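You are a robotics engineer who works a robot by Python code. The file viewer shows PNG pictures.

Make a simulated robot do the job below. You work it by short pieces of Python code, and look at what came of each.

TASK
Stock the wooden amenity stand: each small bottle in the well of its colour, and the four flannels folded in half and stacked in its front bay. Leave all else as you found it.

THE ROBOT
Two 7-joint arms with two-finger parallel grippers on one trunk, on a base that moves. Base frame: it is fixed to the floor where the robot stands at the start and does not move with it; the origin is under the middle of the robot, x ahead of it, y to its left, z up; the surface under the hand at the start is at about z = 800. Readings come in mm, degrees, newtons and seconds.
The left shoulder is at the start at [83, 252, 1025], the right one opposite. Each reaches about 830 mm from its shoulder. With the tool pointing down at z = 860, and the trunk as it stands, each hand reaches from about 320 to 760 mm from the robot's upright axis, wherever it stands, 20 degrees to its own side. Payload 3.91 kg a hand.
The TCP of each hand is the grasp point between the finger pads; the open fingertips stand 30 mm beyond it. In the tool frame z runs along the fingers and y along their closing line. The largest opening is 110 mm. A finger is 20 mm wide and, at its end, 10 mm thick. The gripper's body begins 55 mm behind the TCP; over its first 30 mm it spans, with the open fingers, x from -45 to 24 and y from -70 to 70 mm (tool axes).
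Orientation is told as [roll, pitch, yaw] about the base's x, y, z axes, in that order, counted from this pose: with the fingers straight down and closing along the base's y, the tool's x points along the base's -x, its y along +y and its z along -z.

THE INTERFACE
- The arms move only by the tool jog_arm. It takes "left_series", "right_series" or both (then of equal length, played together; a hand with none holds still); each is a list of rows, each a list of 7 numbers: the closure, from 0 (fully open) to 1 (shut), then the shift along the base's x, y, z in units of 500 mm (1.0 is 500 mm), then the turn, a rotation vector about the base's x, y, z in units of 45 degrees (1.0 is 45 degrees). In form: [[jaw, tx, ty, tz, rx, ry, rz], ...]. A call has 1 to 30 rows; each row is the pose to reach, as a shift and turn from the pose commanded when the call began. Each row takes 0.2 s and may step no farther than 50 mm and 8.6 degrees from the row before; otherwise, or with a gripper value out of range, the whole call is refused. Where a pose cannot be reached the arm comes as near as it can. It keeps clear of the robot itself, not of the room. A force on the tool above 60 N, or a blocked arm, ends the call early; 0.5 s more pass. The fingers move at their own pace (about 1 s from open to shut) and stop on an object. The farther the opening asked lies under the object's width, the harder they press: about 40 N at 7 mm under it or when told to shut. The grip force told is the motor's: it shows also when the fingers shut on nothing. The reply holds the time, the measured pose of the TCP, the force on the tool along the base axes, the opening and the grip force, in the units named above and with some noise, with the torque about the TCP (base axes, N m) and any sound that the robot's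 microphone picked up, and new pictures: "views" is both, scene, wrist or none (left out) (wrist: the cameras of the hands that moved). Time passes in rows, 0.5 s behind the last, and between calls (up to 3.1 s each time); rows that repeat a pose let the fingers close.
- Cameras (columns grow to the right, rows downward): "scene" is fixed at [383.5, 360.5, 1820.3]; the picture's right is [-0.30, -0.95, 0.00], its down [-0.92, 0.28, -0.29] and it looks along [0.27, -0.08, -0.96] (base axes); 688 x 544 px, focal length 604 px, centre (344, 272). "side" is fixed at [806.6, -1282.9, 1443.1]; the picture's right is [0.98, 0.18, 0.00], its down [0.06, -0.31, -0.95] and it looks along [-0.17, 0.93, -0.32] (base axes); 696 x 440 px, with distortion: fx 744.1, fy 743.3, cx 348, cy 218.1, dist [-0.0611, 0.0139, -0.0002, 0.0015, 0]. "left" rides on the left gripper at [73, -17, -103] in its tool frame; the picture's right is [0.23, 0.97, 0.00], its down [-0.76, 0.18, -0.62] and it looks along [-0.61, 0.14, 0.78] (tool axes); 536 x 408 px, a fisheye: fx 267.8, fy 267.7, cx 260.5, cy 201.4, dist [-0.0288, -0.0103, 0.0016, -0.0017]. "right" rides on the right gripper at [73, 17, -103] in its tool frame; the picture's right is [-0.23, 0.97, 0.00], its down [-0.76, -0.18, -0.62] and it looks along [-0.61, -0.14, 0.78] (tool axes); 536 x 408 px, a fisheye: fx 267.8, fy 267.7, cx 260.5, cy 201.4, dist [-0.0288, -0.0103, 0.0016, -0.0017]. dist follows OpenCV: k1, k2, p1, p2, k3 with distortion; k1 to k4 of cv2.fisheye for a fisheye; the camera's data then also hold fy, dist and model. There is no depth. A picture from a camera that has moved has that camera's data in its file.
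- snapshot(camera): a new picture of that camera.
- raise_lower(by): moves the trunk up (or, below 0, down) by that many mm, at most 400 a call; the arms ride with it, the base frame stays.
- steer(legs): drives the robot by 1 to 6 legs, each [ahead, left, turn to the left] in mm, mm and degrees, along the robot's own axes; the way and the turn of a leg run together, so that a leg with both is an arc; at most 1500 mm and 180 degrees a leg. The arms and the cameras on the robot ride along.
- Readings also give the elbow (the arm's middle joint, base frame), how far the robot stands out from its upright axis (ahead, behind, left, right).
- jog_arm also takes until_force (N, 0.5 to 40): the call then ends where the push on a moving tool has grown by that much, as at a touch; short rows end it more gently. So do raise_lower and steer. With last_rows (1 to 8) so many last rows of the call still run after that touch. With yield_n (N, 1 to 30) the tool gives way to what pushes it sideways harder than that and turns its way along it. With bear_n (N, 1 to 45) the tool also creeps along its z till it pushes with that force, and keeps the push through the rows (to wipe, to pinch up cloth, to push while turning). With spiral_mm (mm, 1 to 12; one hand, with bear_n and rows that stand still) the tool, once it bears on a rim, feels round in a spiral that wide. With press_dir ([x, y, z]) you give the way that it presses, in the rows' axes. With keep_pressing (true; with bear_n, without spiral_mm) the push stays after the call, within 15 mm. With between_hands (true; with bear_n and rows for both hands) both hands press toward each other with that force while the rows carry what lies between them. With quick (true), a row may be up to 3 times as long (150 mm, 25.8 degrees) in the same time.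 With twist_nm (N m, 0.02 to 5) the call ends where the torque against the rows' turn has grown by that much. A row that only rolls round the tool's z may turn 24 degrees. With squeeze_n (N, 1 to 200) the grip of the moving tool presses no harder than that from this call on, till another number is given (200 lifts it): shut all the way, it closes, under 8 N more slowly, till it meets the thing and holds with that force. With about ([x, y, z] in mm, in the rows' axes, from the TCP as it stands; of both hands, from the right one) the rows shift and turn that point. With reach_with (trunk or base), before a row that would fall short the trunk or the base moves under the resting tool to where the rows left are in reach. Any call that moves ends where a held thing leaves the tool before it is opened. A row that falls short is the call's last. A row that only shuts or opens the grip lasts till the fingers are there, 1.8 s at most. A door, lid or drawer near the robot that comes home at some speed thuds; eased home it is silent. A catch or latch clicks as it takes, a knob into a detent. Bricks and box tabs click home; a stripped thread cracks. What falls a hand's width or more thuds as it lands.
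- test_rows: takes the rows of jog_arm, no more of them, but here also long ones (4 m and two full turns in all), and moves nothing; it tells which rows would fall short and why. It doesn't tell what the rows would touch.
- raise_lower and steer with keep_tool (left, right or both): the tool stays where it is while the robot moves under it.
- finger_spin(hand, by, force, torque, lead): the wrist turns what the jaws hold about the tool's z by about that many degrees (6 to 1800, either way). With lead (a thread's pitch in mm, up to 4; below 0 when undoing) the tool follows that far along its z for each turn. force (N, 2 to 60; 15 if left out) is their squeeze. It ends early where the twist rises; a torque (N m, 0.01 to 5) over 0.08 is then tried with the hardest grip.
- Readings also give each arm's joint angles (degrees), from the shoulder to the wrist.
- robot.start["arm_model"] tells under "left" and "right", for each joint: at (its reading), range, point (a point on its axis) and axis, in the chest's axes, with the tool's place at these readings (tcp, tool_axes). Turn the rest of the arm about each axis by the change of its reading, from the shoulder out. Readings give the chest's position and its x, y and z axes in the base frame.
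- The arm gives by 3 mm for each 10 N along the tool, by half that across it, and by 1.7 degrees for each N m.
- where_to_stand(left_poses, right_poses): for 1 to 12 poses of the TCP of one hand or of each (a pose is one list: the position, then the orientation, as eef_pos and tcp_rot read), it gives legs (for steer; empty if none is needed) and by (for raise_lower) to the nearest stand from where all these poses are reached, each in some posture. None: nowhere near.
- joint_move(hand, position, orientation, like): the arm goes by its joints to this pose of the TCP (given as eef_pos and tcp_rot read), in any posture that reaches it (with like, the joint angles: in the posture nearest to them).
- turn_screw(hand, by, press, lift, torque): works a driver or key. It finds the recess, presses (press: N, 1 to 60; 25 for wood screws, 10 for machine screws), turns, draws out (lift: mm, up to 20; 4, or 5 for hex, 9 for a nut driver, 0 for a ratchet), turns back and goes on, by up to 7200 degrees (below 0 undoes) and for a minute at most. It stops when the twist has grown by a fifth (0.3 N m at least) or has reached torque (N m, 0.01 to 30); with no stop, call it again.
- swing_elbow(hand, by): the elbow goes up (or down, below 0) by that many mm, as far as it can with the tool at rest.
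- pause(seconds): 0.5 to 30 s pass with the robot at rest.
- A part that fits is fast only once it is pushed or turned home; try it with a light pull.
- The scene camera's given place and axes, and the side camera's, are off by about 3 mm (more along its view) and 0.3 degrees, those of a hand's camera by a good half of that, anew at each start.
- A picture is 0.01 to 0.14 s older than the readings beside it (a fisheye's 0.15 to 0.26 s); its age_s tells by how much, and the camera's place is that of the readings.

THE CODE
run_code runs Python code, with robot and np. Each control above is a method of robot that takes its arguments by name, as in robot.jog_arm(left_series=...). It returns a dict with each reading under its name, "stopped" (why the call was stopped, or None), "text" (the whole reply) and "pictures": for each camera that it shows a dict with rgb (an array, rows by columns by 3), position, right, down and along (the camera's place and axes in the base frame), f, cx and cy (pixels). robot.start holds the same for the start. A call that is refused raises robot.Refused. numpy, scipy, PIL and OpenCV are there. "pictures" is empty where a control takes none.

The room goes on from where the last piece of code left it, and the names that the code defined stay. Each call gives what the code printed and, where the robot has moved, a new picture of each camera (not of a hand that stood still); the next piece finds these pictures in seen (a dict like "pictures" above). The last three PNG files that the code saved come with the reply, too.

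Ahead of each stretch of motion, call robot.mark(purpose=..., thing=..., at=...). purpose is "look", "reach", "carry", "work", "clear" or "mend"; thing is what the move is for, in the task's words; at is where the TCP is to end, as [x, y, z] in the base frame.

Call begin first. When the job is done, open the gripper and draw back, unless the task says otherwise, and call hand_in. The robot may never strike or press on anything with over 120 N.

Request:
begin()

```text
The code runs in /workdir/runs/start0.
time: 0.0
left_eef_pos: [447.0, 393.8, 1083.0]
left_tcp_rot: [0.1, -0.5, 0.0]
left_wrist_force: [0.0, 0.0, 0.0]
left_ft_torque: [0.0, 0.0, 0.0]
left_gripper_width: 110.1
left_grip_force: 0.0
left_joint angles: [18.3, 126.0, 34.2, 99.2, 126.2, -96.2, 27.2]
left_elbow: [165.0, 510.9, 1219.9]
right_eef_pos: [434.8, -13.4, 1085.7]
right_tcp_rot: [0.4, 0.3, -0.3]
right_wrist_force: [0.0, 0.0, 0.0]
right_ft_torque: [0.0, 0.0, 0.0]
right_gripper_width: 110.1
right_grip_force: 0.2
right_joint angles: [156.0, 14.2, -85.2, 90.5, -58.3, 100.9, -98.9]
right_elbow: [363.0, -304.9, 1200.9]
trunk travel left (down, up): [-286.0, 229.0]
robot x, y, heading: [2.0, 2.6, 0.1]
stands out: [500.0, 320.0, 590.0, 360.0]
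chest position: [66.5, -0.0, 1036.6]
chest axes: [[0.8256, 0.0, -0.5643], [0.0, 1.0, 0.0], [0.5643, 0.0, 0.8256]]
at 0 s; pictures: scene, right, left, side
```

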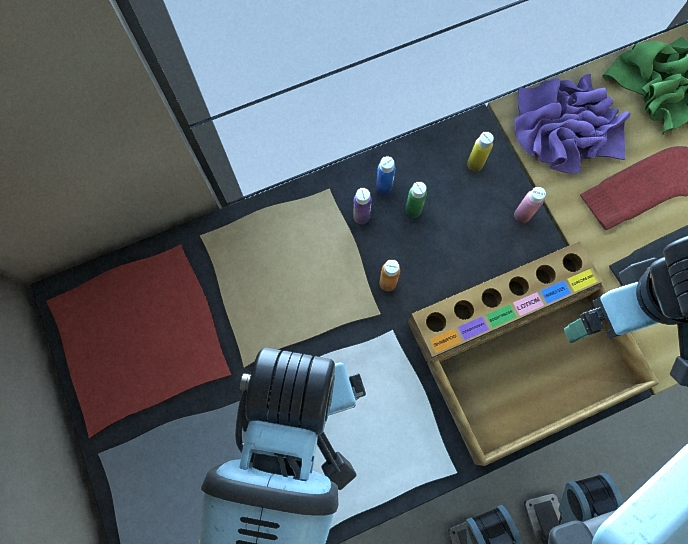

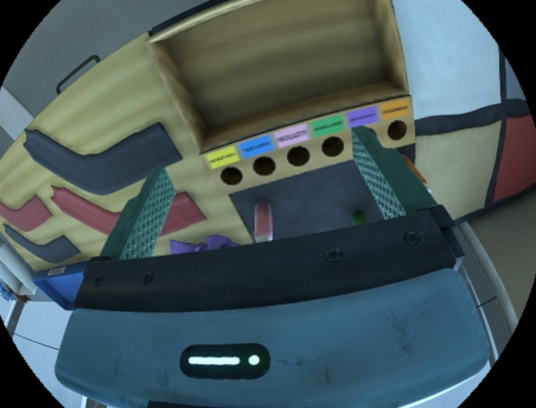

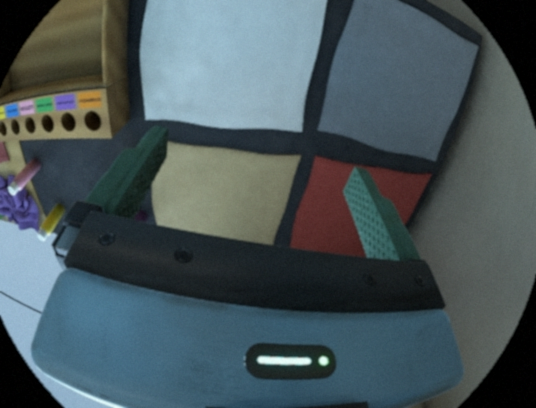

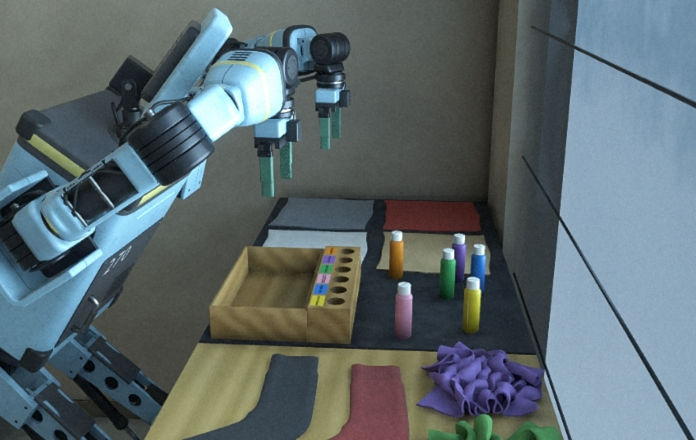

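```python
import cv2, json
from PIL import Image
S=robot.start
print(S.keys())
for k,v in S['pictures'].items():
    print(k,{a:(b if a!='rgb' else b.shape) for a,b in v.items()})
print(S['arm_model'])
print([m for m in dir(robot) if not m.startswith('_')])
def up(img,box,s,name):
    x0,y0,x1,y1=box
    im=Image.fromarray(img[y0:y1,x0:x1]).resize(((x1-x0)*s,(y1-y0)*s),Image.BICUBIC)
    im.save(name)
up(S['pictures']['scene']['rgb'],(330,110,688,480),3,'a.png')
up(S['pictures']['side']['rgb'],(190,180,530,370),4,'b.png')
up(S['pictures']['scene']['rgb'],(0,160,480,544),2,'c.png')
```

```text
dict_keys(['stopped', 'text', 'time', 'left_eef_pos', 'left_tcp_rot', 'left_wrist_force', 'left_ft_torque', 'left_gripper_width', 'left_grip_force', 'left_joint angles', 'left_elbow', 'right_eef_pos', 'right_tcp_rot', 'right_wrist_force', 'right_ft_torque', 'right_gripper_width', 'right_grip_force', 'right_joint angles', 'right_elbow', 'trunk travel left (down, up)', 'robot x, y, heading', 'stands out', 'chest position', 'chest axes', 'pictures', 'arm_model'])
scene {'position': array([ 383.5,  360.5, 1820.3]), 'right': array([-0.2969, -0.9549,  0.    ]), 'down': array([-0.9151,  0.2845, -0.2856]), 'along': array([ 0.2727, -0.0848, -0.9584]), 'f': 604.3, 'cx': 344.0, 'cy': 272.0, 'age_s': 0.101, 'rgb': (544, 688, 3)}
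right {'position': array([ 363.6,    3.4, 1189.6]), 'right': array([0.2321, 0.9727, 0.0049]), 'down': array([ 0.763 , -0.1852,  0.6192]), 'along': array([ 0.6032, -0.14  , -0.7852]), 'f': 267.8, 'cx': 260.5, 'cy': 201.4, 'fy': 267.7, 'dist': array([-0.0288, -0.0103,  0.0016, -0.0017]), 'model': 'fisheye', 'age_s': 0.249, 'rgb': (408, 536, 3)}
left {'position': array([ 373.5,  376.7, 1185.3]), 'right': array([-0.2264,  0.974 , -0.0015]), 'down': array([0.7557, 0.1766, 0.6307]), 'along': array([ 0.6146,  0.1416, -0.776 ]), 'f': 267.8, 'cx': 260.5, 'cy': 201.4, 'fy': 267.7, 'dist': array([-0.0288, -0.0103,  0.0016, -0.0017]), 'model': 'fisheye', 'age_s': 0.232, 'rgb': (408, 536, 3)}
side {'position': array([  806.6, -1282.9,  1443.1]), 'right': array([0.9829, 0.1844, 0.    ]), 'down': array([ 0.059 , -0.3144, -0.9475]), 'along': array([-0.1747,  0.9312, -0.3199]), 'f': 744.1, 'cx': 348.0, 'cy': 218.1, 'fy': 743.3, 'dist': array([-0.0611,  0.0139, -0.0002,  0.0015,  0.    ]), 'model': 'radial', 'age_s': 0.105, 'rgb': (440, 696, 3)}
{'left': {'at': [18.29, 126.03, 34.21, 99.18, 126.25, -96.19, 27.24], 'range': [[-66.0, 170.0], [-23.0, 147.0], [-147.0, 147.0], [2.0, 144.0], [-164.0, 164.0], [-115.0, 115.0], [-172.0, 172.0]], 'point': [[20.0, 182.0, 0.0], [20.0, 252.0, 0.0], [1.6, 332.7, 55.8], [-22.1, 511.2, 206.6], [40.7, 488.8, 284.8], [179.4, 393.6, 408.7], [210.8, 393.7, 363.5]], 'axis': [[0.0, -1.0, 0.0], [0.9495, 0.0, 0.3138], [0.1846, -0.8087, -0.5585], [0.7436, 0.4865, -0.4586], [-0.6638, 0.4555, -0.5931], [-0.3755, -0.8889, -0.2625], [-0.5714, -0.001, 0.8207]], 'slides': [False, False, False, False, False, False, False], 'tcp': [288.0, 393.8, 252.8], 'tool_axes': [[-0.8207, 0.0004, -0.5714], [-0.0002, 1.0, 0.001], [0.5714, 0.001, -0.8207]]}, 'right': {'at': [155.99, 14.24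, -85.22, 90.51, -58.31, 100.94, -98.93], 'range': [[-66.0, 170.0], [-23.0, 147.0], [-147.0, 147.0], [2.0, 144.0], [-164.0, 164.0], [-115.0, 115.0], [-172.0, 172.0]], 'point': [[20.0, -182.0, 0.0], [20.0, -252.0, 0.0], [59.4, -276.6, 88.4], [152.0, -304.9, 302.4], [165.8, -216.9, 353.6], [170.0, -14.6, 405.8], [200.8, -14.3, 360.3]], 'axis': [[0.0, -1.0, 0.0], [0.9135, 0.0, -0.4069], [0.3944, -0.246, 0.8854], [-0.9186, -0.0808, 0.3868], [0.0202, 0.968, 0.25], [-0.8183, 0.1596, -0.5521], [0.5601, 0.0062, -0.8284]], 'slides': [False, False, False, False, False, False, False], 'tcp': [276.4, -13.5, 248.4], 'tool_axes': [[-0.8284, 0.0044, -0.5601], [0.0002, 1.0, 0.0076], [0.5601, 0.0062, -0.8284]]}}
['Refused', 'start']
at 0 s; pictures: a.png, b.png, c.png
```

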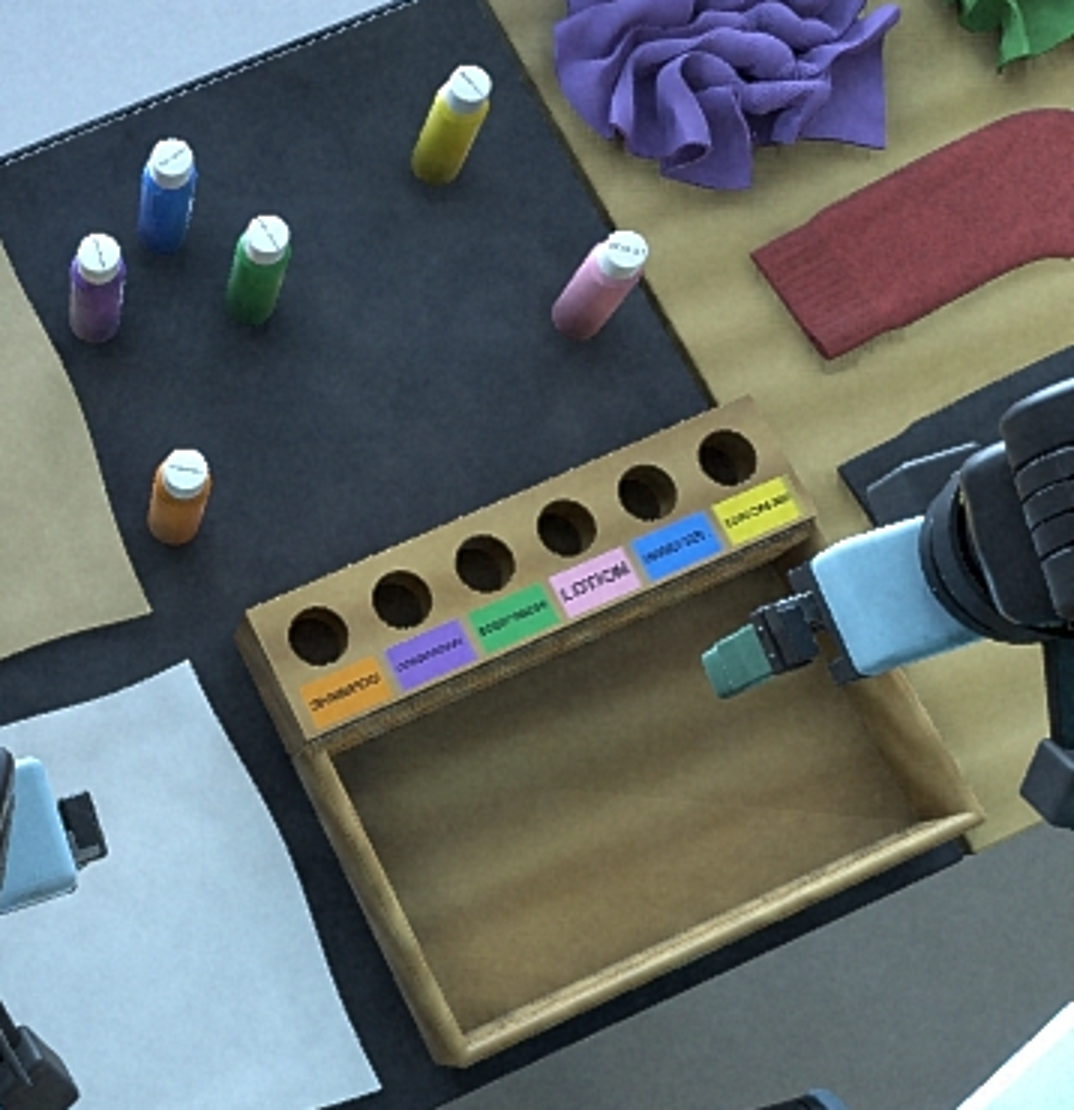

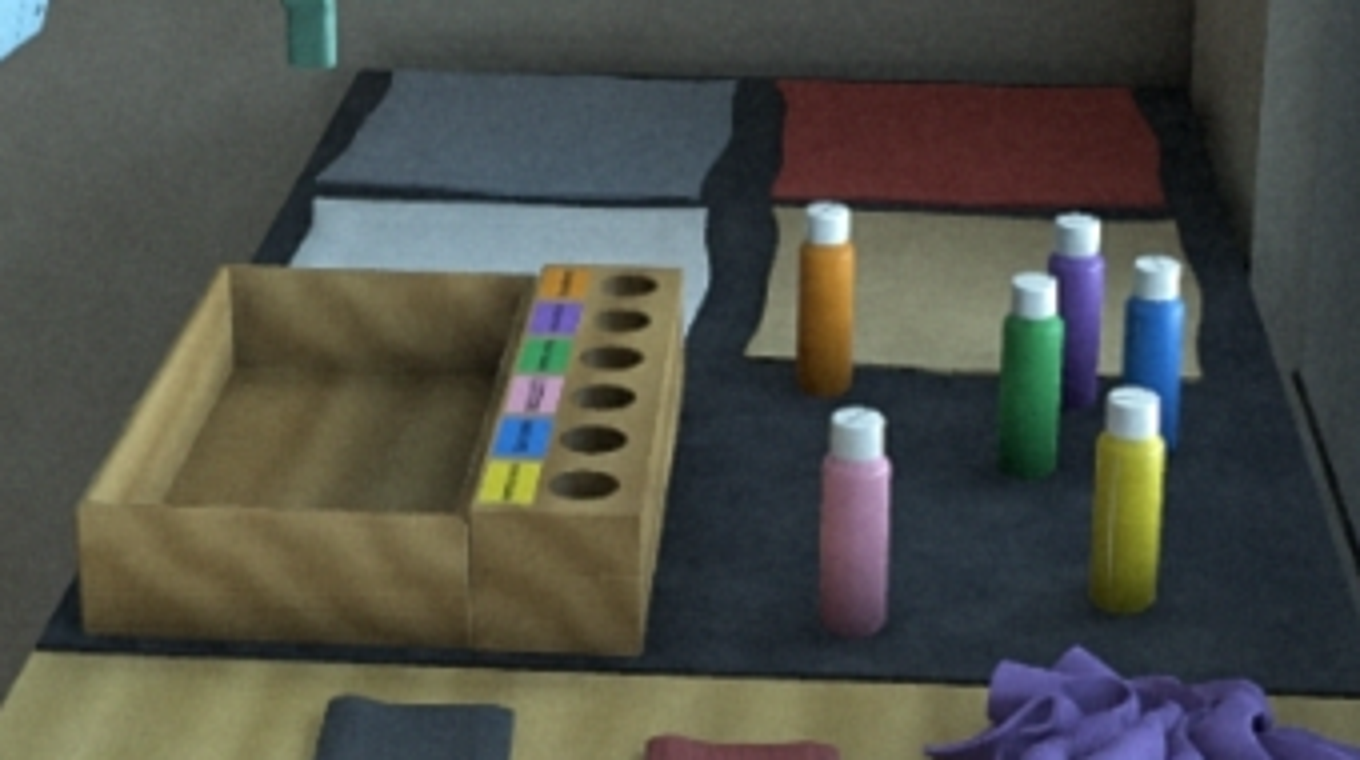

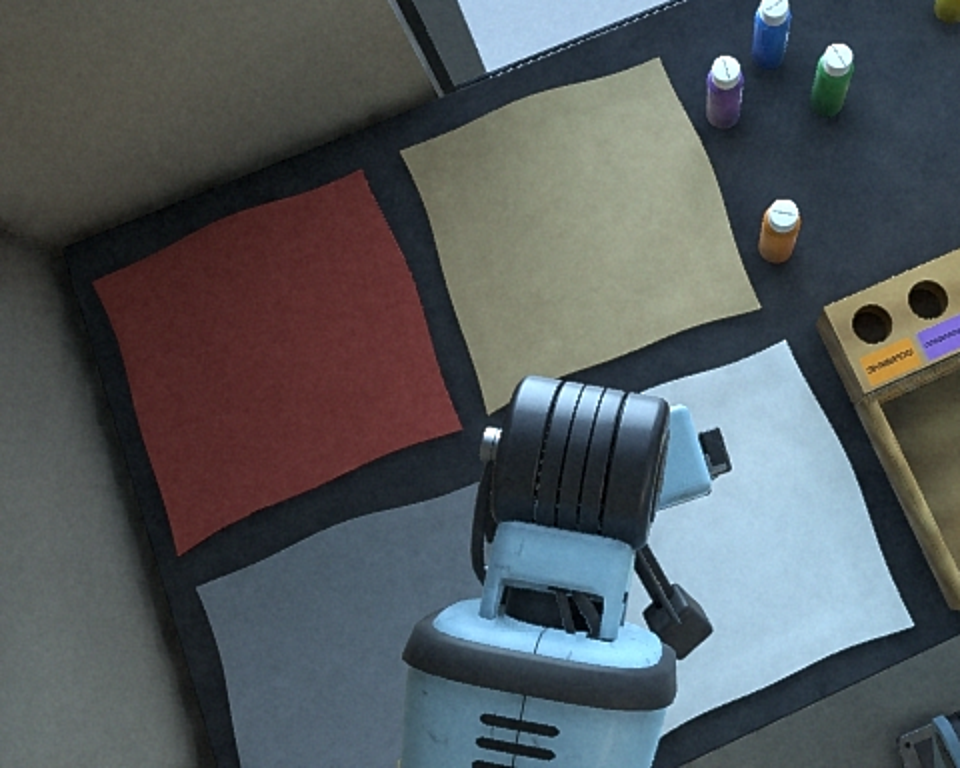

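```python
from scipy.spatial.transform import Rotation as Rot
from scipy.optimize import least_squares
np.set_printoptions(precision=1,suppress=True,linewidth=150)
def Kof(c): return np.array([[c['f'],0,c['cx']],[0,c.get('fy',c['f']),c['cy']],[0,0,1.]])
def Rof(c):
    R=np.array([c['right'],c['down'],c['along']],float)
    u,s,vt=np.linalg.svd(R); return u@vt
def ray(c,u,v):
    m=c.get('model')
    p=np.array([[[u,v]]],float)
    if m=='fisheye': n=cv2.fisheye.undistortPoints(p,Kof(c),np.array(c['dist'],float))[0,0]
    elif m=='radial': n=cv2.undistortPoints(p,Kof(c),np.array(c['dist'],float))[0,0]
    else: n=np.array([(u-c['cx'])/c['f'],(v-c['cy'])/c['f']])
    d=Rof(c).T@np.array([n[0],n[1],1.]); return d/np.linalg.norm(d)
def proj(c,P):
    P=np.atleast_2d(np.array(P,float)); q=(P-np.array(c['position']))@Rof(c).T
    m=c.get('model')
    if m=='fisheye':
        r=np.hypot(q[:,0],q[:,1]); th=np.arctan2(r,q[:,2]); k=c['dist']
        td=th*(1+k[0]*th**2+k[1]*th**4+k[2]*th**6+k[3]*th**8)
        o=np.c_[c['cx']+c['f']*td*q[:,0]/np.maximum(r,1e-9),c['cy']+c['fy']*td*q[:,1]/np.maximum(r,1e-9)]
    elif m=='radial':
        o=cv2.projectPoints(q,np.zeros(3),np.zeros(3),Kof(c),np.array(c['dist'],float))[0][:,0]
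    else: o=np.c_[c['cx']+c['f']*q[:,0]/q[:,2],c['cy']+c['f']*q[:,1]/q[:,2]]
    return o if len(o)>1 else o[0]
def onz(c,u,v,z):
    d=ray(c,u,v); p=np.array(c['position'],float); return p+d*(z-p[2])/d[2]
def tri(obs):
    A=np.zeros((3,3));b=np.zeros(3)
    for c,u,v in obs:
        d=ray(c,u,v);M=np.eye(3)-np.outer(d,d);A+=M;b+=M@np.array(c['position'])
    P=np.linalg.solve(A,b)
    e=[np.linalg.norm(np.cross(P-np.array(c['position']),ray(c,u,v))) for c,u,v in obs]
    return P,np.array(e)
P0=S['pictures']; sc=P0['scene']; sd=P0['side']
def A(x,y): return (330+(x+.5)/3-.5,110+(y+.5)/3-.5)
def B(x,y): return (190+(x+.5)/4-.5,180+(y+.5)/4-.5)
def C(x,y): return ((x+.5)/2-.5,160+(y+.5)/2-.5)
wells={'orange':((318,635),(629,285)),'purple':((402,599),(620,321)),'green':((485,563),(611,357)),'pink':((566,527),(603,397)),'blue':((647,492),(593,439)),'yellow':((727,457),(584,484))}
for k,(a,b) in wells.items(): print('well',k,*tri([(sc,*A(*a)),(sd,*B(*b))]))
caps={'orange':((186,469),(828,209)),'purple':((99,253),(1078,220)),'green':((267,235),(1034,280)),'pink':((627,250),(858,415)),'blue':((171,158),(1157,263)),'yellow':((471,84),(1133,396))}
for k,(a,b) in caps.items(): print('cap',k,*tri([(sc,*A(*a)),(sd,*B(*b))]))
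for k,(a,b) in {'tanNR':((760,308),(745,355)),'tanFR':((660,58),(1200,378)),'redFL':((94,284),(1130,89)),'redNL':((178,555),(776,80)),'greyFL':((197,587),(736,81)),'redNR':((461,430),(773,197)),'redFR':((362,170),(1166,205))}.items():
    print(k,*tri([(sc,*C(*a)),(sd,*B(*b))]))
for k,(a,b) in {'standFL':((246,610),(683,268)),'standFR':((750,396),(641,514)),'standNR':((984,820),(80,503)),'standNL':((462,1066),(222,266))}.items():
    print(k,*tri([(sc,*A(*a)),(sd,*B(*b))]))
```

```text
well orange [532.1 161.6 873.2] [1.1 1.1]
well purple [537.1 111.8 872.7] [0.8 0.8]
well green [542.2  62.3 873.4] [0.6 0.6]
well pink [547.9  13.  873.1] [0.6 0.6]
well blue [553.1 -36.5 873.2] [0.5 0.5]
well yellow [558.7 -86.1 873.3] [0.6 0.6]
cap orange [631.7 205.  907.1] [1.3 1.3]
cap purple [763.5 211.  907.2] [1.7 1.7]
cap green [746.1 119.6 906.8] [1.3 1.3]
cap pink [678.8 -65.1 907.6] [1.3 1.3]
cap blue [806.1 155.1 906.7] [1.4 1.4]
cap yellow [799.1 -20.6 907.3] [1.2 1.2]
tanNR [583.6 234.8 807.1] [1.3 1.3]
tanFR [833.  248.7 806.3] [1.6 1.6]
redFL [777.8 778.2 804.9] [3.9 3.9]
redNL [528.9 747.9 807.9] [1. 1.]
greyFL [500.6 737.9 808.5] [1.8 1.8]
redNR [560.1 505.6 804.6] [2.1 2.1]
redFR [809.  533.1 805.3] [2.2 2.2]
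standFL [556.1 193.5 872.6] [0.6 0.6]
standFR [ 588.7 -112.2  873.2] [1.6 1.6]
standNR [ 337.6 -136.9  867.9] [0.8 0.8]
standNL [304.8 165.9 866.6] [1.5 1.5]
at 0 s; pictures: none, as the robot has not moved
```

```python
def topview(c,z,x0,x1,y0,y1,s=1.0,grid=50,name=None,marks=()):
    W=int((y1-y0)*s);H=int((x1-x0)*s)
    yy=y1-(np.arange(W)+.5)/s; xx=x1-(np.arange(H)+.5)/s
    X,Y=np.meshgrid(xx,yy,indexing='ij')
    P=np.c_[X.ravel(),Y.ravel(),np.full(X.size,z)]
    uv=proj(c,P).reshape(H,W,2).astype(np.float32)
    im=cv2.remap(c['rgb'],uv[...,0],uv[...,1],cv2.INTER_CUBIC)
    im=np.ascontiguousarray(im)
    if grid:
        ov=im.copy()
        for x in np.arange(np.ceil(x0/grid)*grid,x1,grid):
            r=int((x1-x)*s); cv2.line(ov,(0,r),(W,r),(255,255,0),1); cv2.putText(im,str(int(x)),(2,r-2),0,0.4,(255,255,0),1); cv2.putText(ov,str(int(x)),(2,r-2),0,0.4,(255,255,0),1)
        for y in np.arange(np.ceil(y0/grid)*grid,y1,grid):
            q=int((y1-y)*s); cv2.line(ov,(q,0),(q,H),(255,255,0),1); cv2.putText(im,str(int(y)),(q+2,12),0,0.4,(255,255,0),1); cv2.putText(ov,str(int(y)),(q+2,12),0,0.4,(255,255,0),1)
        im=cv2.addWeighted(im,0.75,ov,0.25,0)
    for m in marks:
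        cv2.drawMarker(im,(int((y1-m[1])*s),int((x1-m[0])*s)),(255,0,0),cv2.MARKER_CROSS,10,1)
    if name: Image.fromarray(im).save(name)
    return im
topview(sc,805,200,900,-200,850,1.2,name='a.png')
topview(sc,868,280,620,-170,220,2.6,name='b.png')
topview(P0['left'],805,200,900,100,850,1.4,name='c.png')
```

```text
at 0 s; pictures: a.png, b.png, c.png
```

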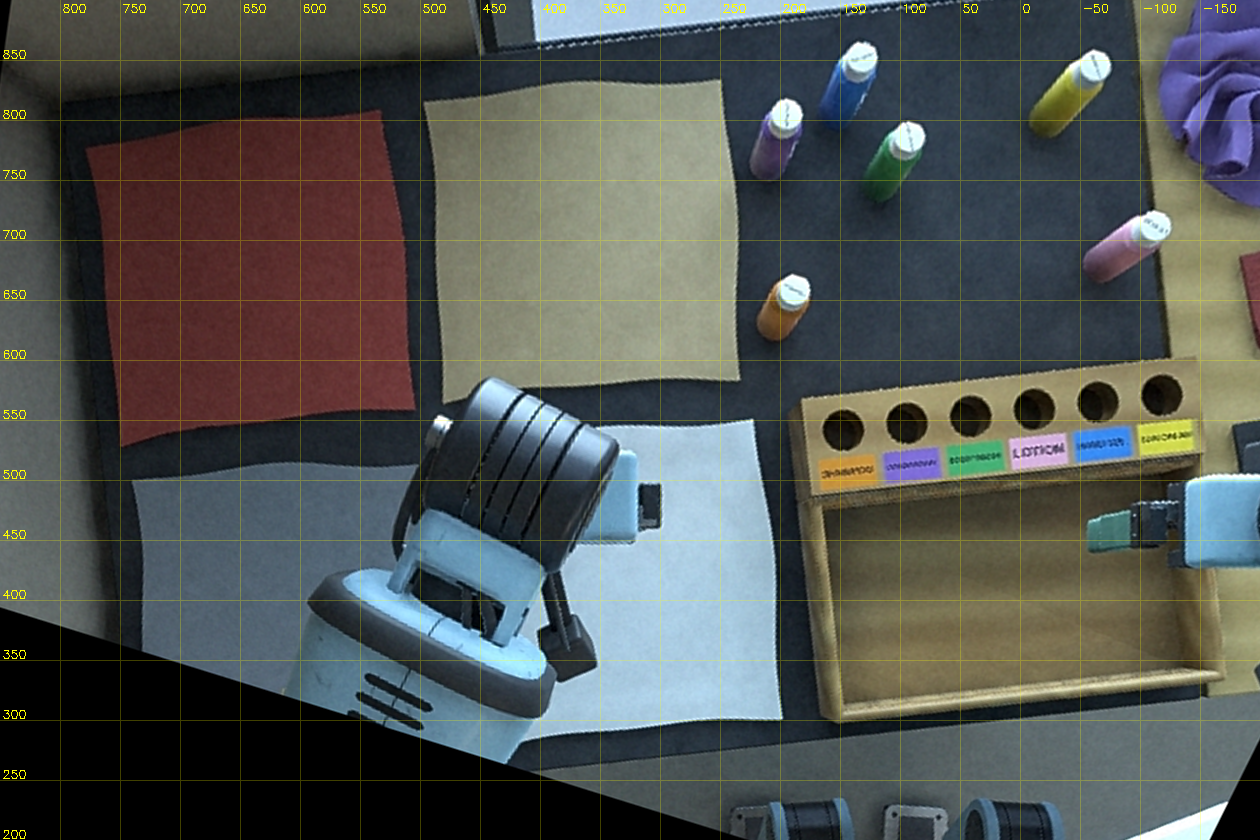

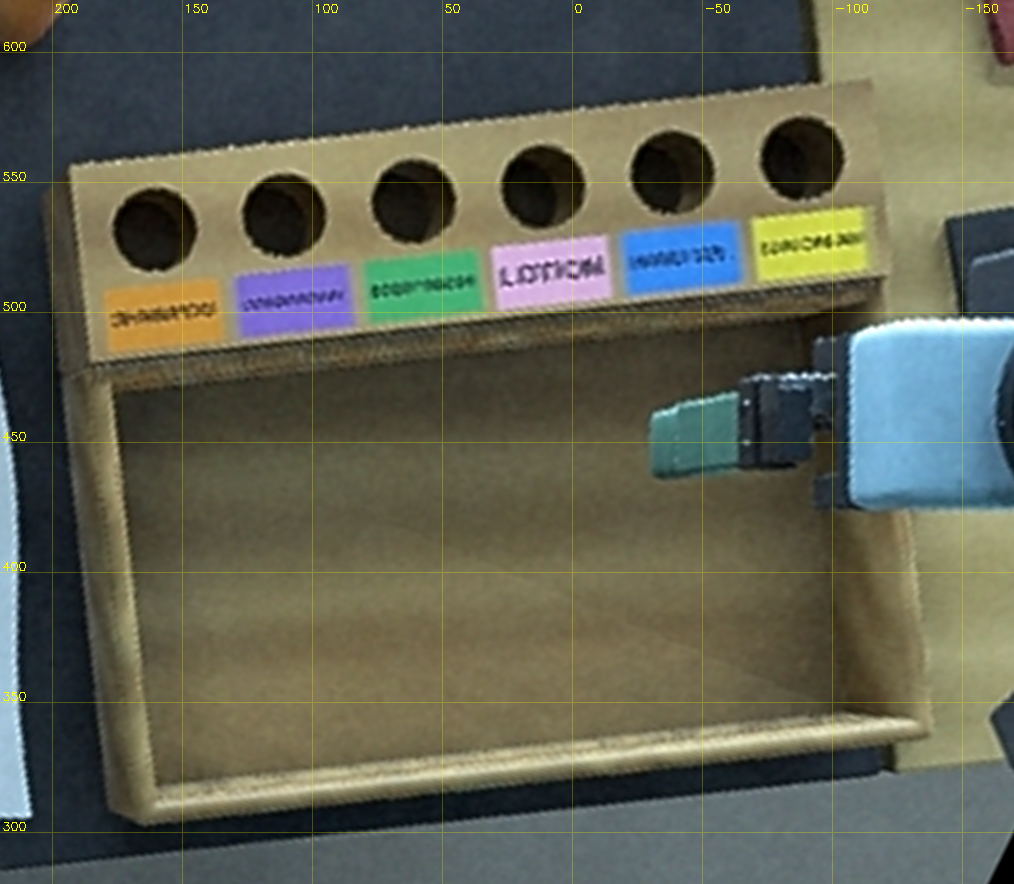

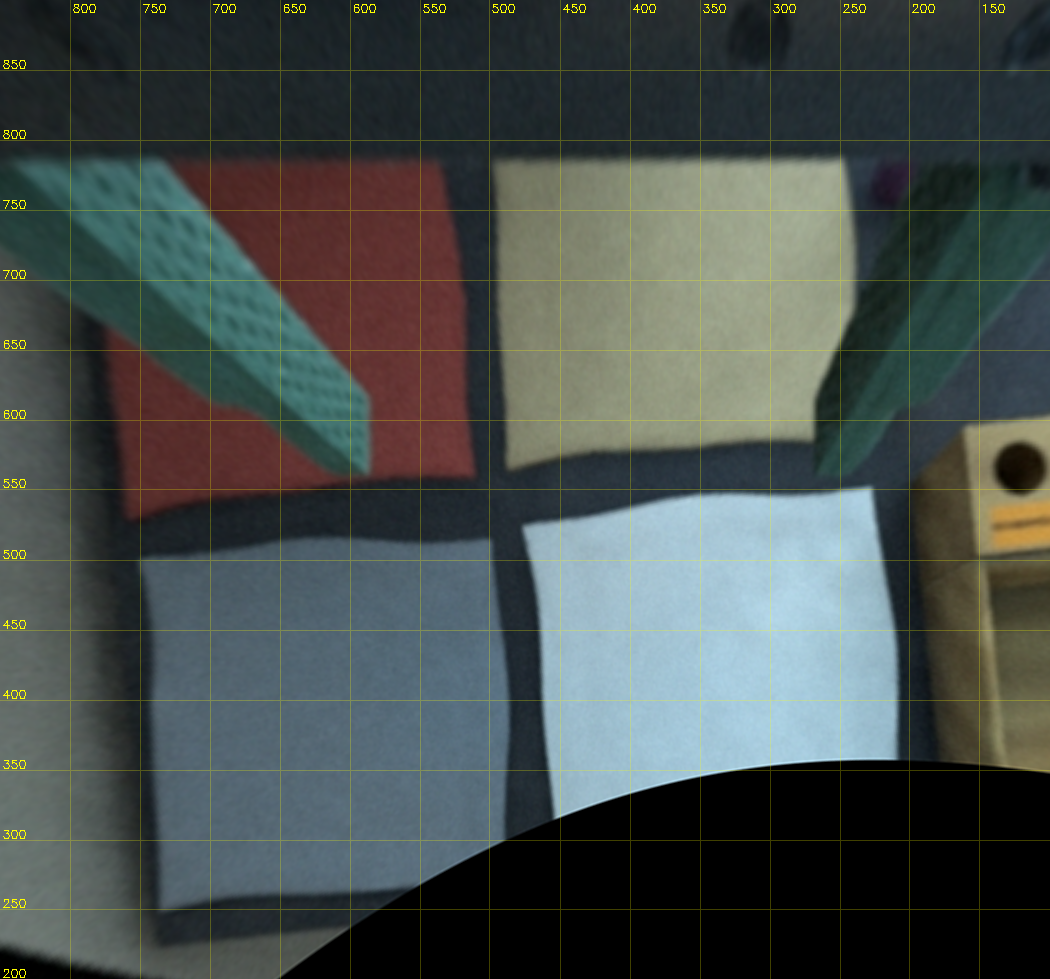

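```python
def snap(cam,n=1):
    acc=None
    for i in range(n):
        r=robot.snapshot(camera=cam); c=r['pictures'][cam]
        acc=c['rgb'].astype(float) if acc is None else acc+c['rgb']
    c=dict(c); c['rgb']=(acc/n).round().astype(np.uint8); return c
sc=snap('scene',4); sd=snap('side',4)
def gam(img,g): return (255*(img/255.)**g).astype(np.uint8)
c=dict(sc); c['rgb']=gam(sc['rgb'],0.6)
topview(c,873,490,600,-120,200,4,name='a.png')
up(gam(sd['rgb'],0.8),(380,225,500,345),9,'b.png')
im=np.hstack([cv2.resize(gam(sc['rgb'],0.6)[150:544,0:260],None,fx=2.2,fy=2.2)[:860],cv2.resize(gam(sd['rgb'],0.6)[0:430,330:696],None,fx=2,fy=2)])
Image.fromarray(im).save('c.png')
```

```text
at 0 s; pictures: a.png, b.png, c.png
```

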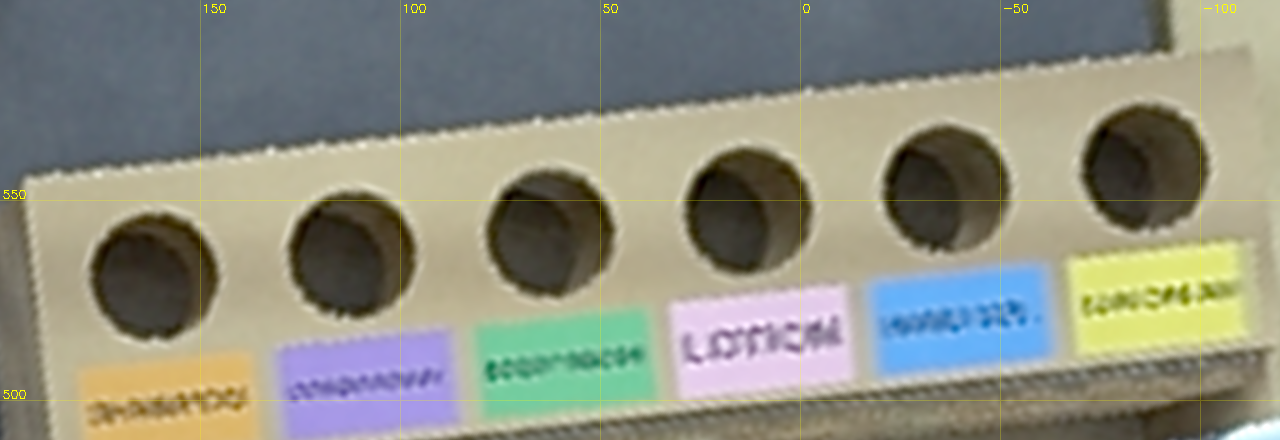

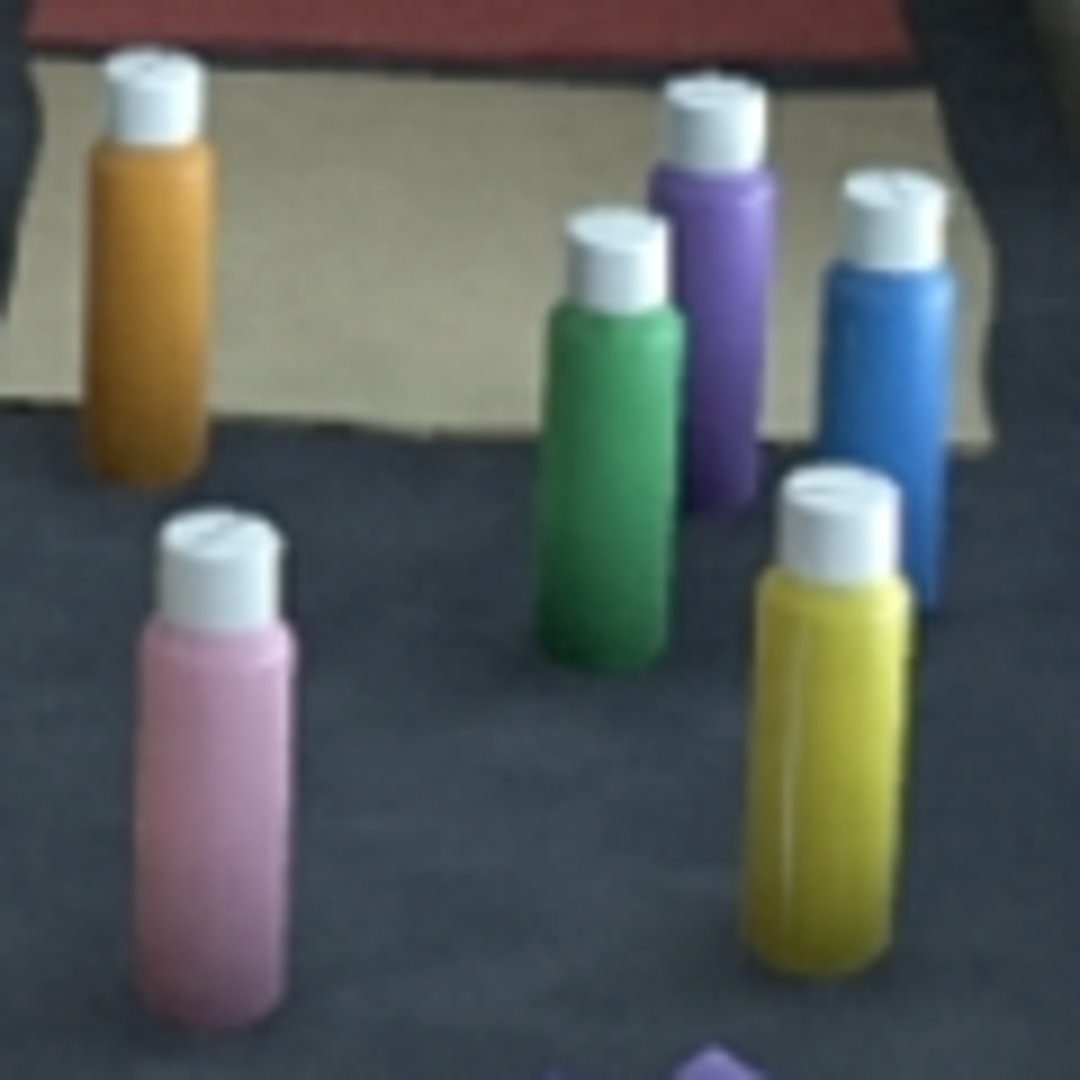

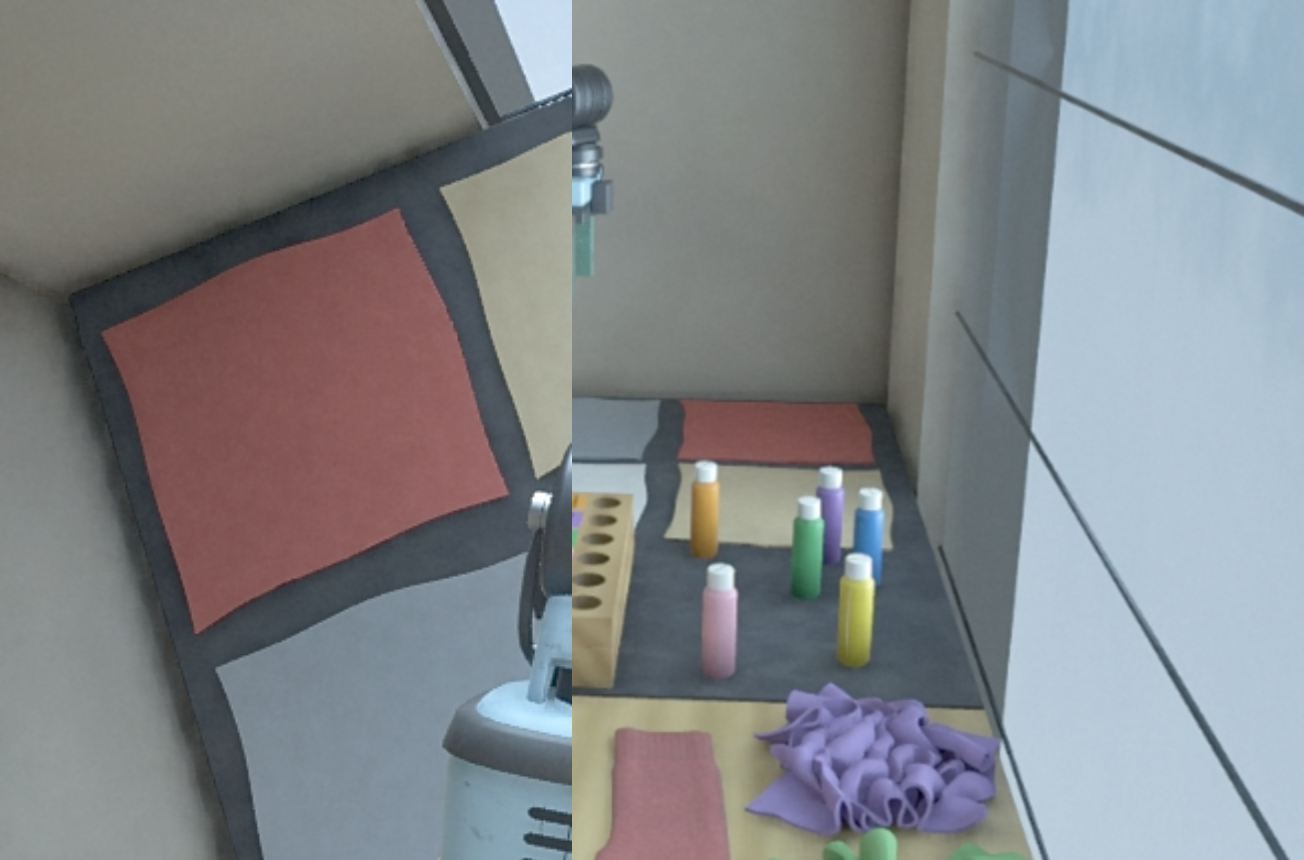

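```python
im=np.vstack([cv2.resize(gam(sc['rgb'],0.7)[380:544,388:688],None,fx=3,fy=3,interpolation=cv2.INTER_CUBIC),cv2.resize(gam(sd['rgb'],0.7)[200:440,0:300],None,fx=3,fy=3,interpolation=cv2.INTER_CUBIC)])
Image.fromarray(im).save('a.png')
def ony(c,u,v,y):
    d=ray(c,u,v); p=np.array(c['position'],float); return p+d*(y-p[1])/d[1]
for uv in [(165,420),(110,330),(205,180),(225,20),(170,400)]:
    print(uv,ony(sd,*uv,-110),ony(sd,*uv,0))
for name,kw in {
 'blueL':dict(left_poses=[[806,155,900,0,0,0],[553,-36,980,0,0,0]]),
 'blueL20':dict(left_poses=[[796,155,900,0,-25,0],[543,-36,980,0,-25,0]]),
 'yelR':dict(right_poses=[[799,-20,900,0,0,0],[558,-86,980,0,0,0]]),
 'tan2':dict(left_poses=[[690,460,835,0,0,-84],[340,115,850,0,0,-84]],right_poses=[[710,262,835,0,0,-84],[360,-85,850,0,0,-84]]),
 'white2':dict(left_poses=[[405,438,835,0,0,-84],[340,115,850,0,0,-84]],right_poses=[[425,238,835,0,0,-84],[360,-85,850,0,0,-84]]),
 'redR':dict(right_poses=[[685,540,835,0,0,-84]]),
 'redL':dict(left_poses=[[685,540,835,0,0,-84]]),
 }.items():
    try:
        r=robot.where_to_stand(**kw); print(name,r['text'])
    except Exception as e: print(name,'ERR',e)
```

```text
(165, 420) [ 215.7 -110.   592.5] [160.3   0.  512.8]
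(110, 330) [ 119.  -110.   782.9] [ 54.5   0.  721. ]
(205, 180) [ 334.2 -110.  1094.3] [ 289.9   -0.  1061.5]
(225, 20) [ 384.8 -110.  1364.8] [ 345.2    0.  1357.4]
(170, 400) [ 230.7 -110.   640.6] [176.7   0.  565.3]
blueL legs: [[75.0, 75.0, 0.0], [0.0, 0.0, -30.0]]
by: 0.0
blueL20 legs: [[0.0, 0.0, -30.0]]
by: 0.0
yelR legs: [[150.0, 150.0, 0.0], [0.0, 0.0, 15.0]]
by: 0.0
tan2 legs: None
by: None
white2 legs: [[0.0, 150.0, 0.0]]
by: 0.0
redR legs: [[75.0, 225.0, 0.0], [0.0, 0.0, 60.0]]
by: 0.0
redL legs: [[150.0, 150.0, 0.0]]
by: 0.0
at 0 s; pictures: scene, side, a.png
```

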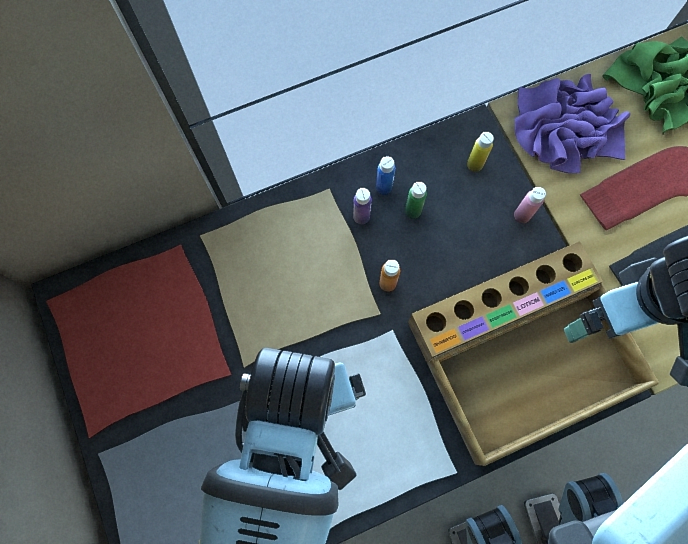

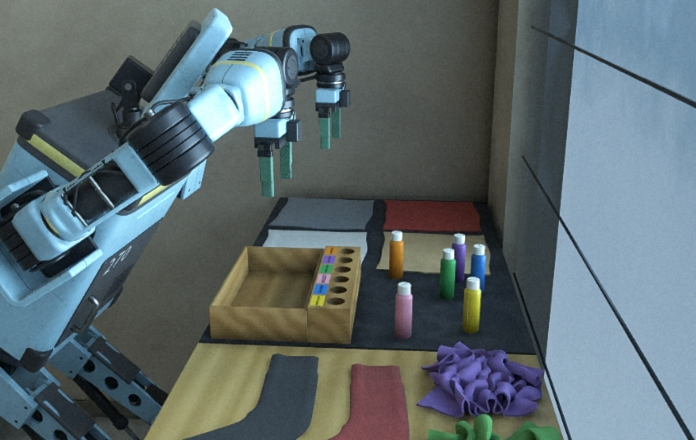

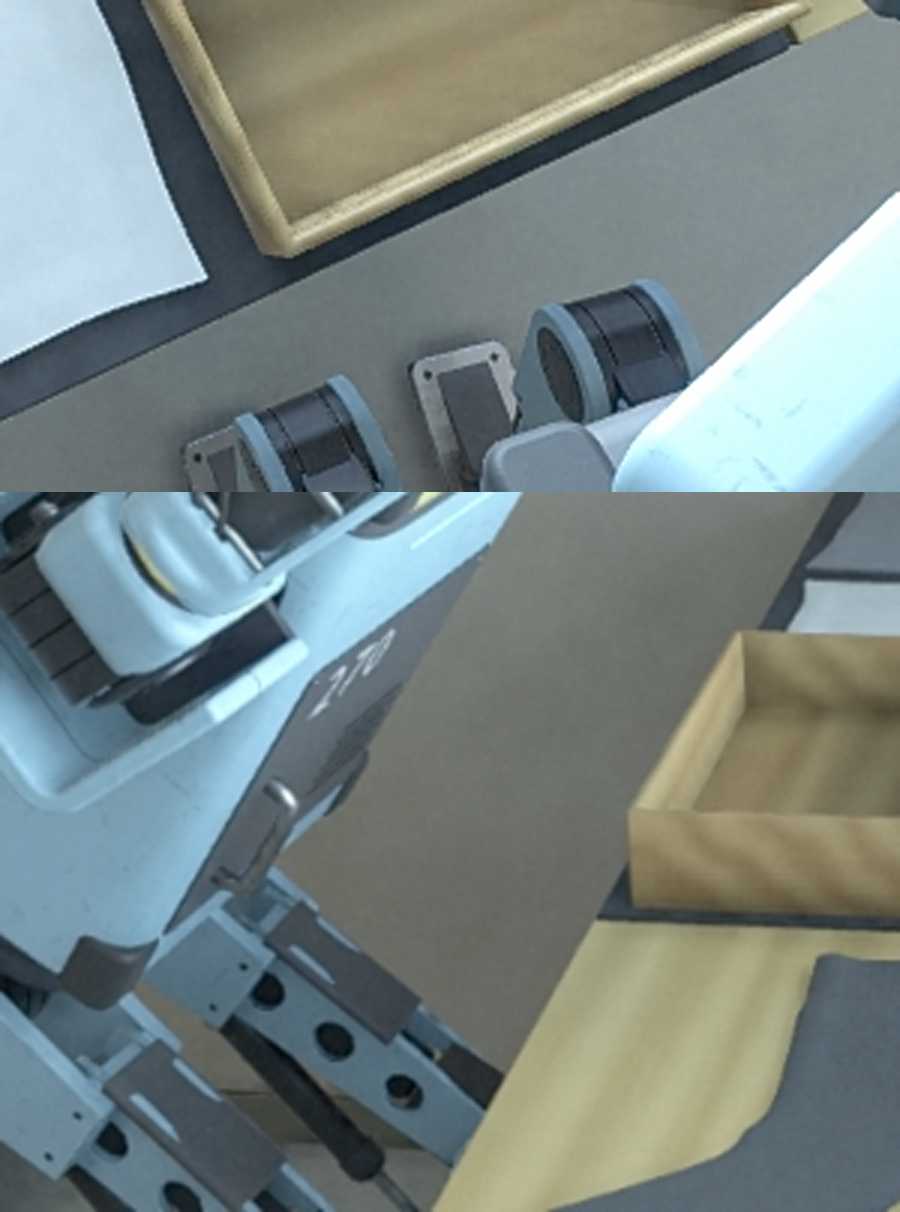

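```python
R0=np.diag([-1.,1,-1])
def RPY(r,p,y): return Rot.from_euler('xyz',[r,p,y],degrees=True)
def toolaxes(rot): return rot.as_matrix()@R0
last=S
cmd={h:[np.array(S[h+'_eef_pos'],float),RPY(*S[h+'_tcp_rot']),0.0] for h in('left','right')}
def jaw(w): return float(np.clip(1-w/110.,0,1))
def rows_from(h,poses):
    p0,r0,_=cmd[h]; out=[]
    for p,r,g in poses:
        out.append([float(g)]+list((np.array(p)-p0)/500.)+list(np.degrees((r*r0.inv()).as_rotvec())/45.))
    return [[float(x) for x in r] for r in out]
def test(**kw):
    a={h+'_series':rows_from(h,[(p,RPY(*o),cmd[h][2]) for p,o in v]) for h,v in kw.items()}
    return robot.test_rows(**a)['text']
AM=S['arm_model']
def fk(h,q,chest=None):
    m=AM[h]; R=np.eye(3); t=np.zeros(3); pts=[]
    for i in range(7):
        pt=np.array(m['point'][i]); ax=np.array(m['axis'][i]); ax=ax/np.linalg.norm(ax)
        pts.append(R@pt+t)
        Ri=Rot.from_rotvec(ax*np.radians(q[i]-m['at'][i])).as_matrix()
        t=t+R@(pt-Ri@pt); R=R@Ri
    tcp=R@np.array(m['tcp'])+t; ax=R@np.array(m['tool_axes']).T
    cp,ca=chest if chest is not None else (last['chest position'],last['chest axes'])
    Cm=np.array(ca).T; cp=np.array(cp)
    return Cm@tcp+cp,Cm@ax,np.array(pts)@Cm.T+cp
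print(fk('left',S['left_joint angles'])); print(fk('right',S['right_joint angles']))
for n,kw in {
 'orangeL':dict(left=[([632,205,980],[0,0,0]),([632,205,900],[0,0,0])]),
 'orangeL15':dict(left=[([632,205,980],[0,-15,0]),([632,205,885],[0,-15,0])]),
 'pinkR':dict(right=[([679,-65,980],[0,-15,6]),([679,-65,885],[0,-15,6])]),
 'yelR':dict(right=[([770,-20,930],[0,-40,10]),([792,-20,880],[0,-40,10])]),
 'blueL':dict(left=[([770,155,930],[0,-40,0]),([799,155,880],[0,-40,0])]),
 'whiteR':dict(right=[([425,238,950],[0,0,-84]),([425,238,835],[0,0,-84])]),
 'whiteR+':dict(right=[([425,238,950],[0,0,96]),([425,238,835],[0,0,96])]),
 'bayL':dict(left=[([340,115,1020],[0,0,-84]),([340,115,850],[0,0,-84])]),
 'bayR':dict(right=[([360,-85,1020],[0,0,-84]),([360,-85,850],[0,0,-84])]),
}.items(): print(n,test(**kw))
```

```text
(array([ 446.9,  394. , 1082.7]), array([[-1.,  0.,  0.],
       [ 0.,  1.,  0.],
       [-0.,  0., -1.]]), array([[  83. ,  182. , 1025.3],
       [  83. ,  252. , 1025.3],
       [  99.3,  332.7, 1081.7],
       [ 164.8,  511.3, 1219.5],
       [ 260.7,  488.9, 1248.6],
       [ 445.2,  393.7, 1272.7],
       [ 445.6,  393.8, 1217.6]]))
(array([ 434.7,  -13.1, 1085.8]), array([[-1.,  0., -0.],
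       [ 0.,  1.,  0.],
       [ 0.,  0., -1.]]), array([[  83. , -182. , 1025.3],
       [  83. , -252. , 1025.3],
       [ 165.4, -276.5, 1076.1],
       [ 362.6, -304.7, 1200.6],
       [ 402.9, -216.6, 1235.1],
       [ 435.6,  -14.3, 1275.8],
       [ 435.4,  -14. , 1220.9]]))
orangeL left hand would fall short: row 1, 2 (row 1: joint 2 at its end (1 is at the shoulder); short by 39.0 mm and 0.0 degrees; another posture of the arm reaches the last pose; with reach_with the robot looks for a place from which the rows are in reach)
orangeL15 every row is in reach
pinkR every row is in reach
yelR every row is in reach
blueL left hand would fall short: row 1, 2 (row 1: joint 2 at its end (1 is at the shoulder); short by 93.0 mm and 8.0 degrees; another posture of the arm reaches the last pose; with reach_with the robot looks for a place from which the rows are in reach)
whiteR right hand would fall short: row 1, 2 (row 1: the arm would meet the robot's body; short by 112.0 mm and 33.0 degrees; no clear posture reaches the last pose from here; it does with the base 71.0 mm ahead and 71.0 to the left; it does with the tool turned by [30.0, 3.0, 0.0] degrees about the base axes; with reach_with the robot looks for a place from which the rows are in reach)
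whiteR+ right hand would fall short: row 1, 2 (row 1: the arm would meet the robot's body; short by 119.0 mm and 40.0 degrees; no clear posture reaches the last pose from here; it does with the base 71.0 mm ahead and 71.0 to the left; it does with the tool turned by [30.0, 3.0, 0.0] degrees about the base axes; with reach_with the robot looks for a place from which the rows are in reach)
bayL every row is in reach
bayR every row is in reach
at 0 s; pictures: scene, side
```

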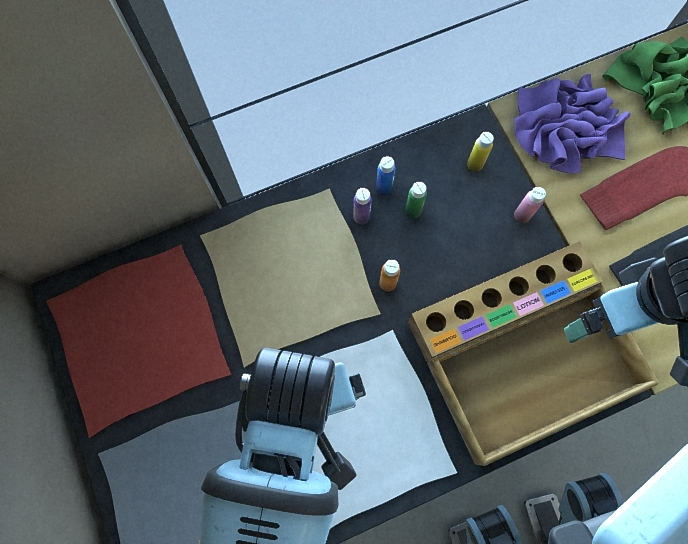

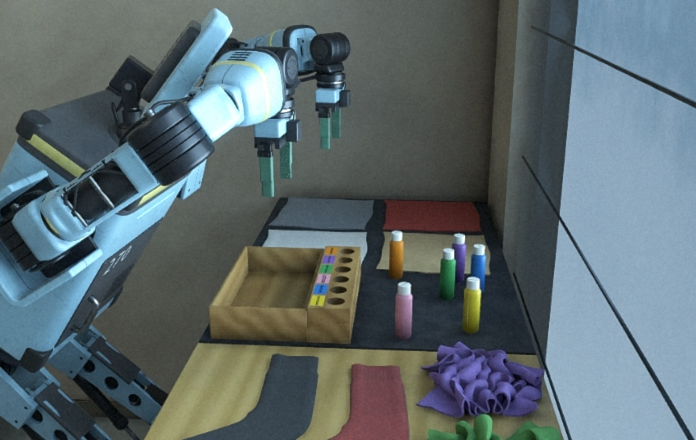

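```python
def planeview(c,o,e1,e2,w,h,s,grid=10):
    a=(np.arange(int(w*s))+.5)/s; b=(np.arange(int(h*s))+.5)/s
    Bm,Am=np.meshgrid(b,a,indexing='ij')
    P=np.array(o)+Am.reshape(-1,1)*np.array(e1)+Bm.reshape(-1,1)*np.array(e2)
    uv=proj(c,P).reshape(len(b),len(a),2).astype(np.float32)
    im=np.ascontiguousarray(cv2.remap(c['rgb'],uv[...,0],uv[...,1],cv2.INTER_CUBIC))
    if grid:
        ov=im.copy()
        for x in np.arange(0,w,grid): cv2.line(ov,(int(x*s),0),(int(x*s),im.shape[0]),(255,255,0),1)
        for y in np.arange(0,h,grid): cv2.line(ov,(0,int(y*s)),(im.shape[1],int(y*s)),(255,255,0),1)
        im=cv2.addWeighted(im,.7,ov,.3,0)
    return im
rc=snap('right',3); c=dict(rc); c['rgb']=gam(rc['rgb'],0.6)
T=toolaxes(cmd['right'][1]); p=cmd['right'][0]
Image.fromarray(planeview(c,p+T@np.array([10,-90,-60]),T[:,1],T[:,2],180,100,6)).save('a.png')
# bottle profiles from the side camera
BOT={'orange':(631.7,205.0),'purple':(763.5,211.0),'green':(746.1,119.6),'pink':(678.8,-65.1),'blue':(806.1,155.1),'yellow':(799.1,-20.6)}
WELL={'orange':(532.1,161.6),'purple':(537.1,111.8),'green':(542.2,62.3),'pink':(547.9,13.0),'blue':(553.1,-36.5),'yellow':(558.7,-86.1)}
ims=[]
for k in BOT:
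    b=np.array([*BOT[k],920.]); d=b-sd['position']; e=np.array([d[1],-d[0],0]); e/=np.linalg.norm(e)
    ims.append(planeview(sd,b-25*e,e,[0,0,-1],50,130,5))
Image.fromarray(np.hstack(ims)).save('b.png')
```

```text
at 0 s; pictures: a.png, b.png
```

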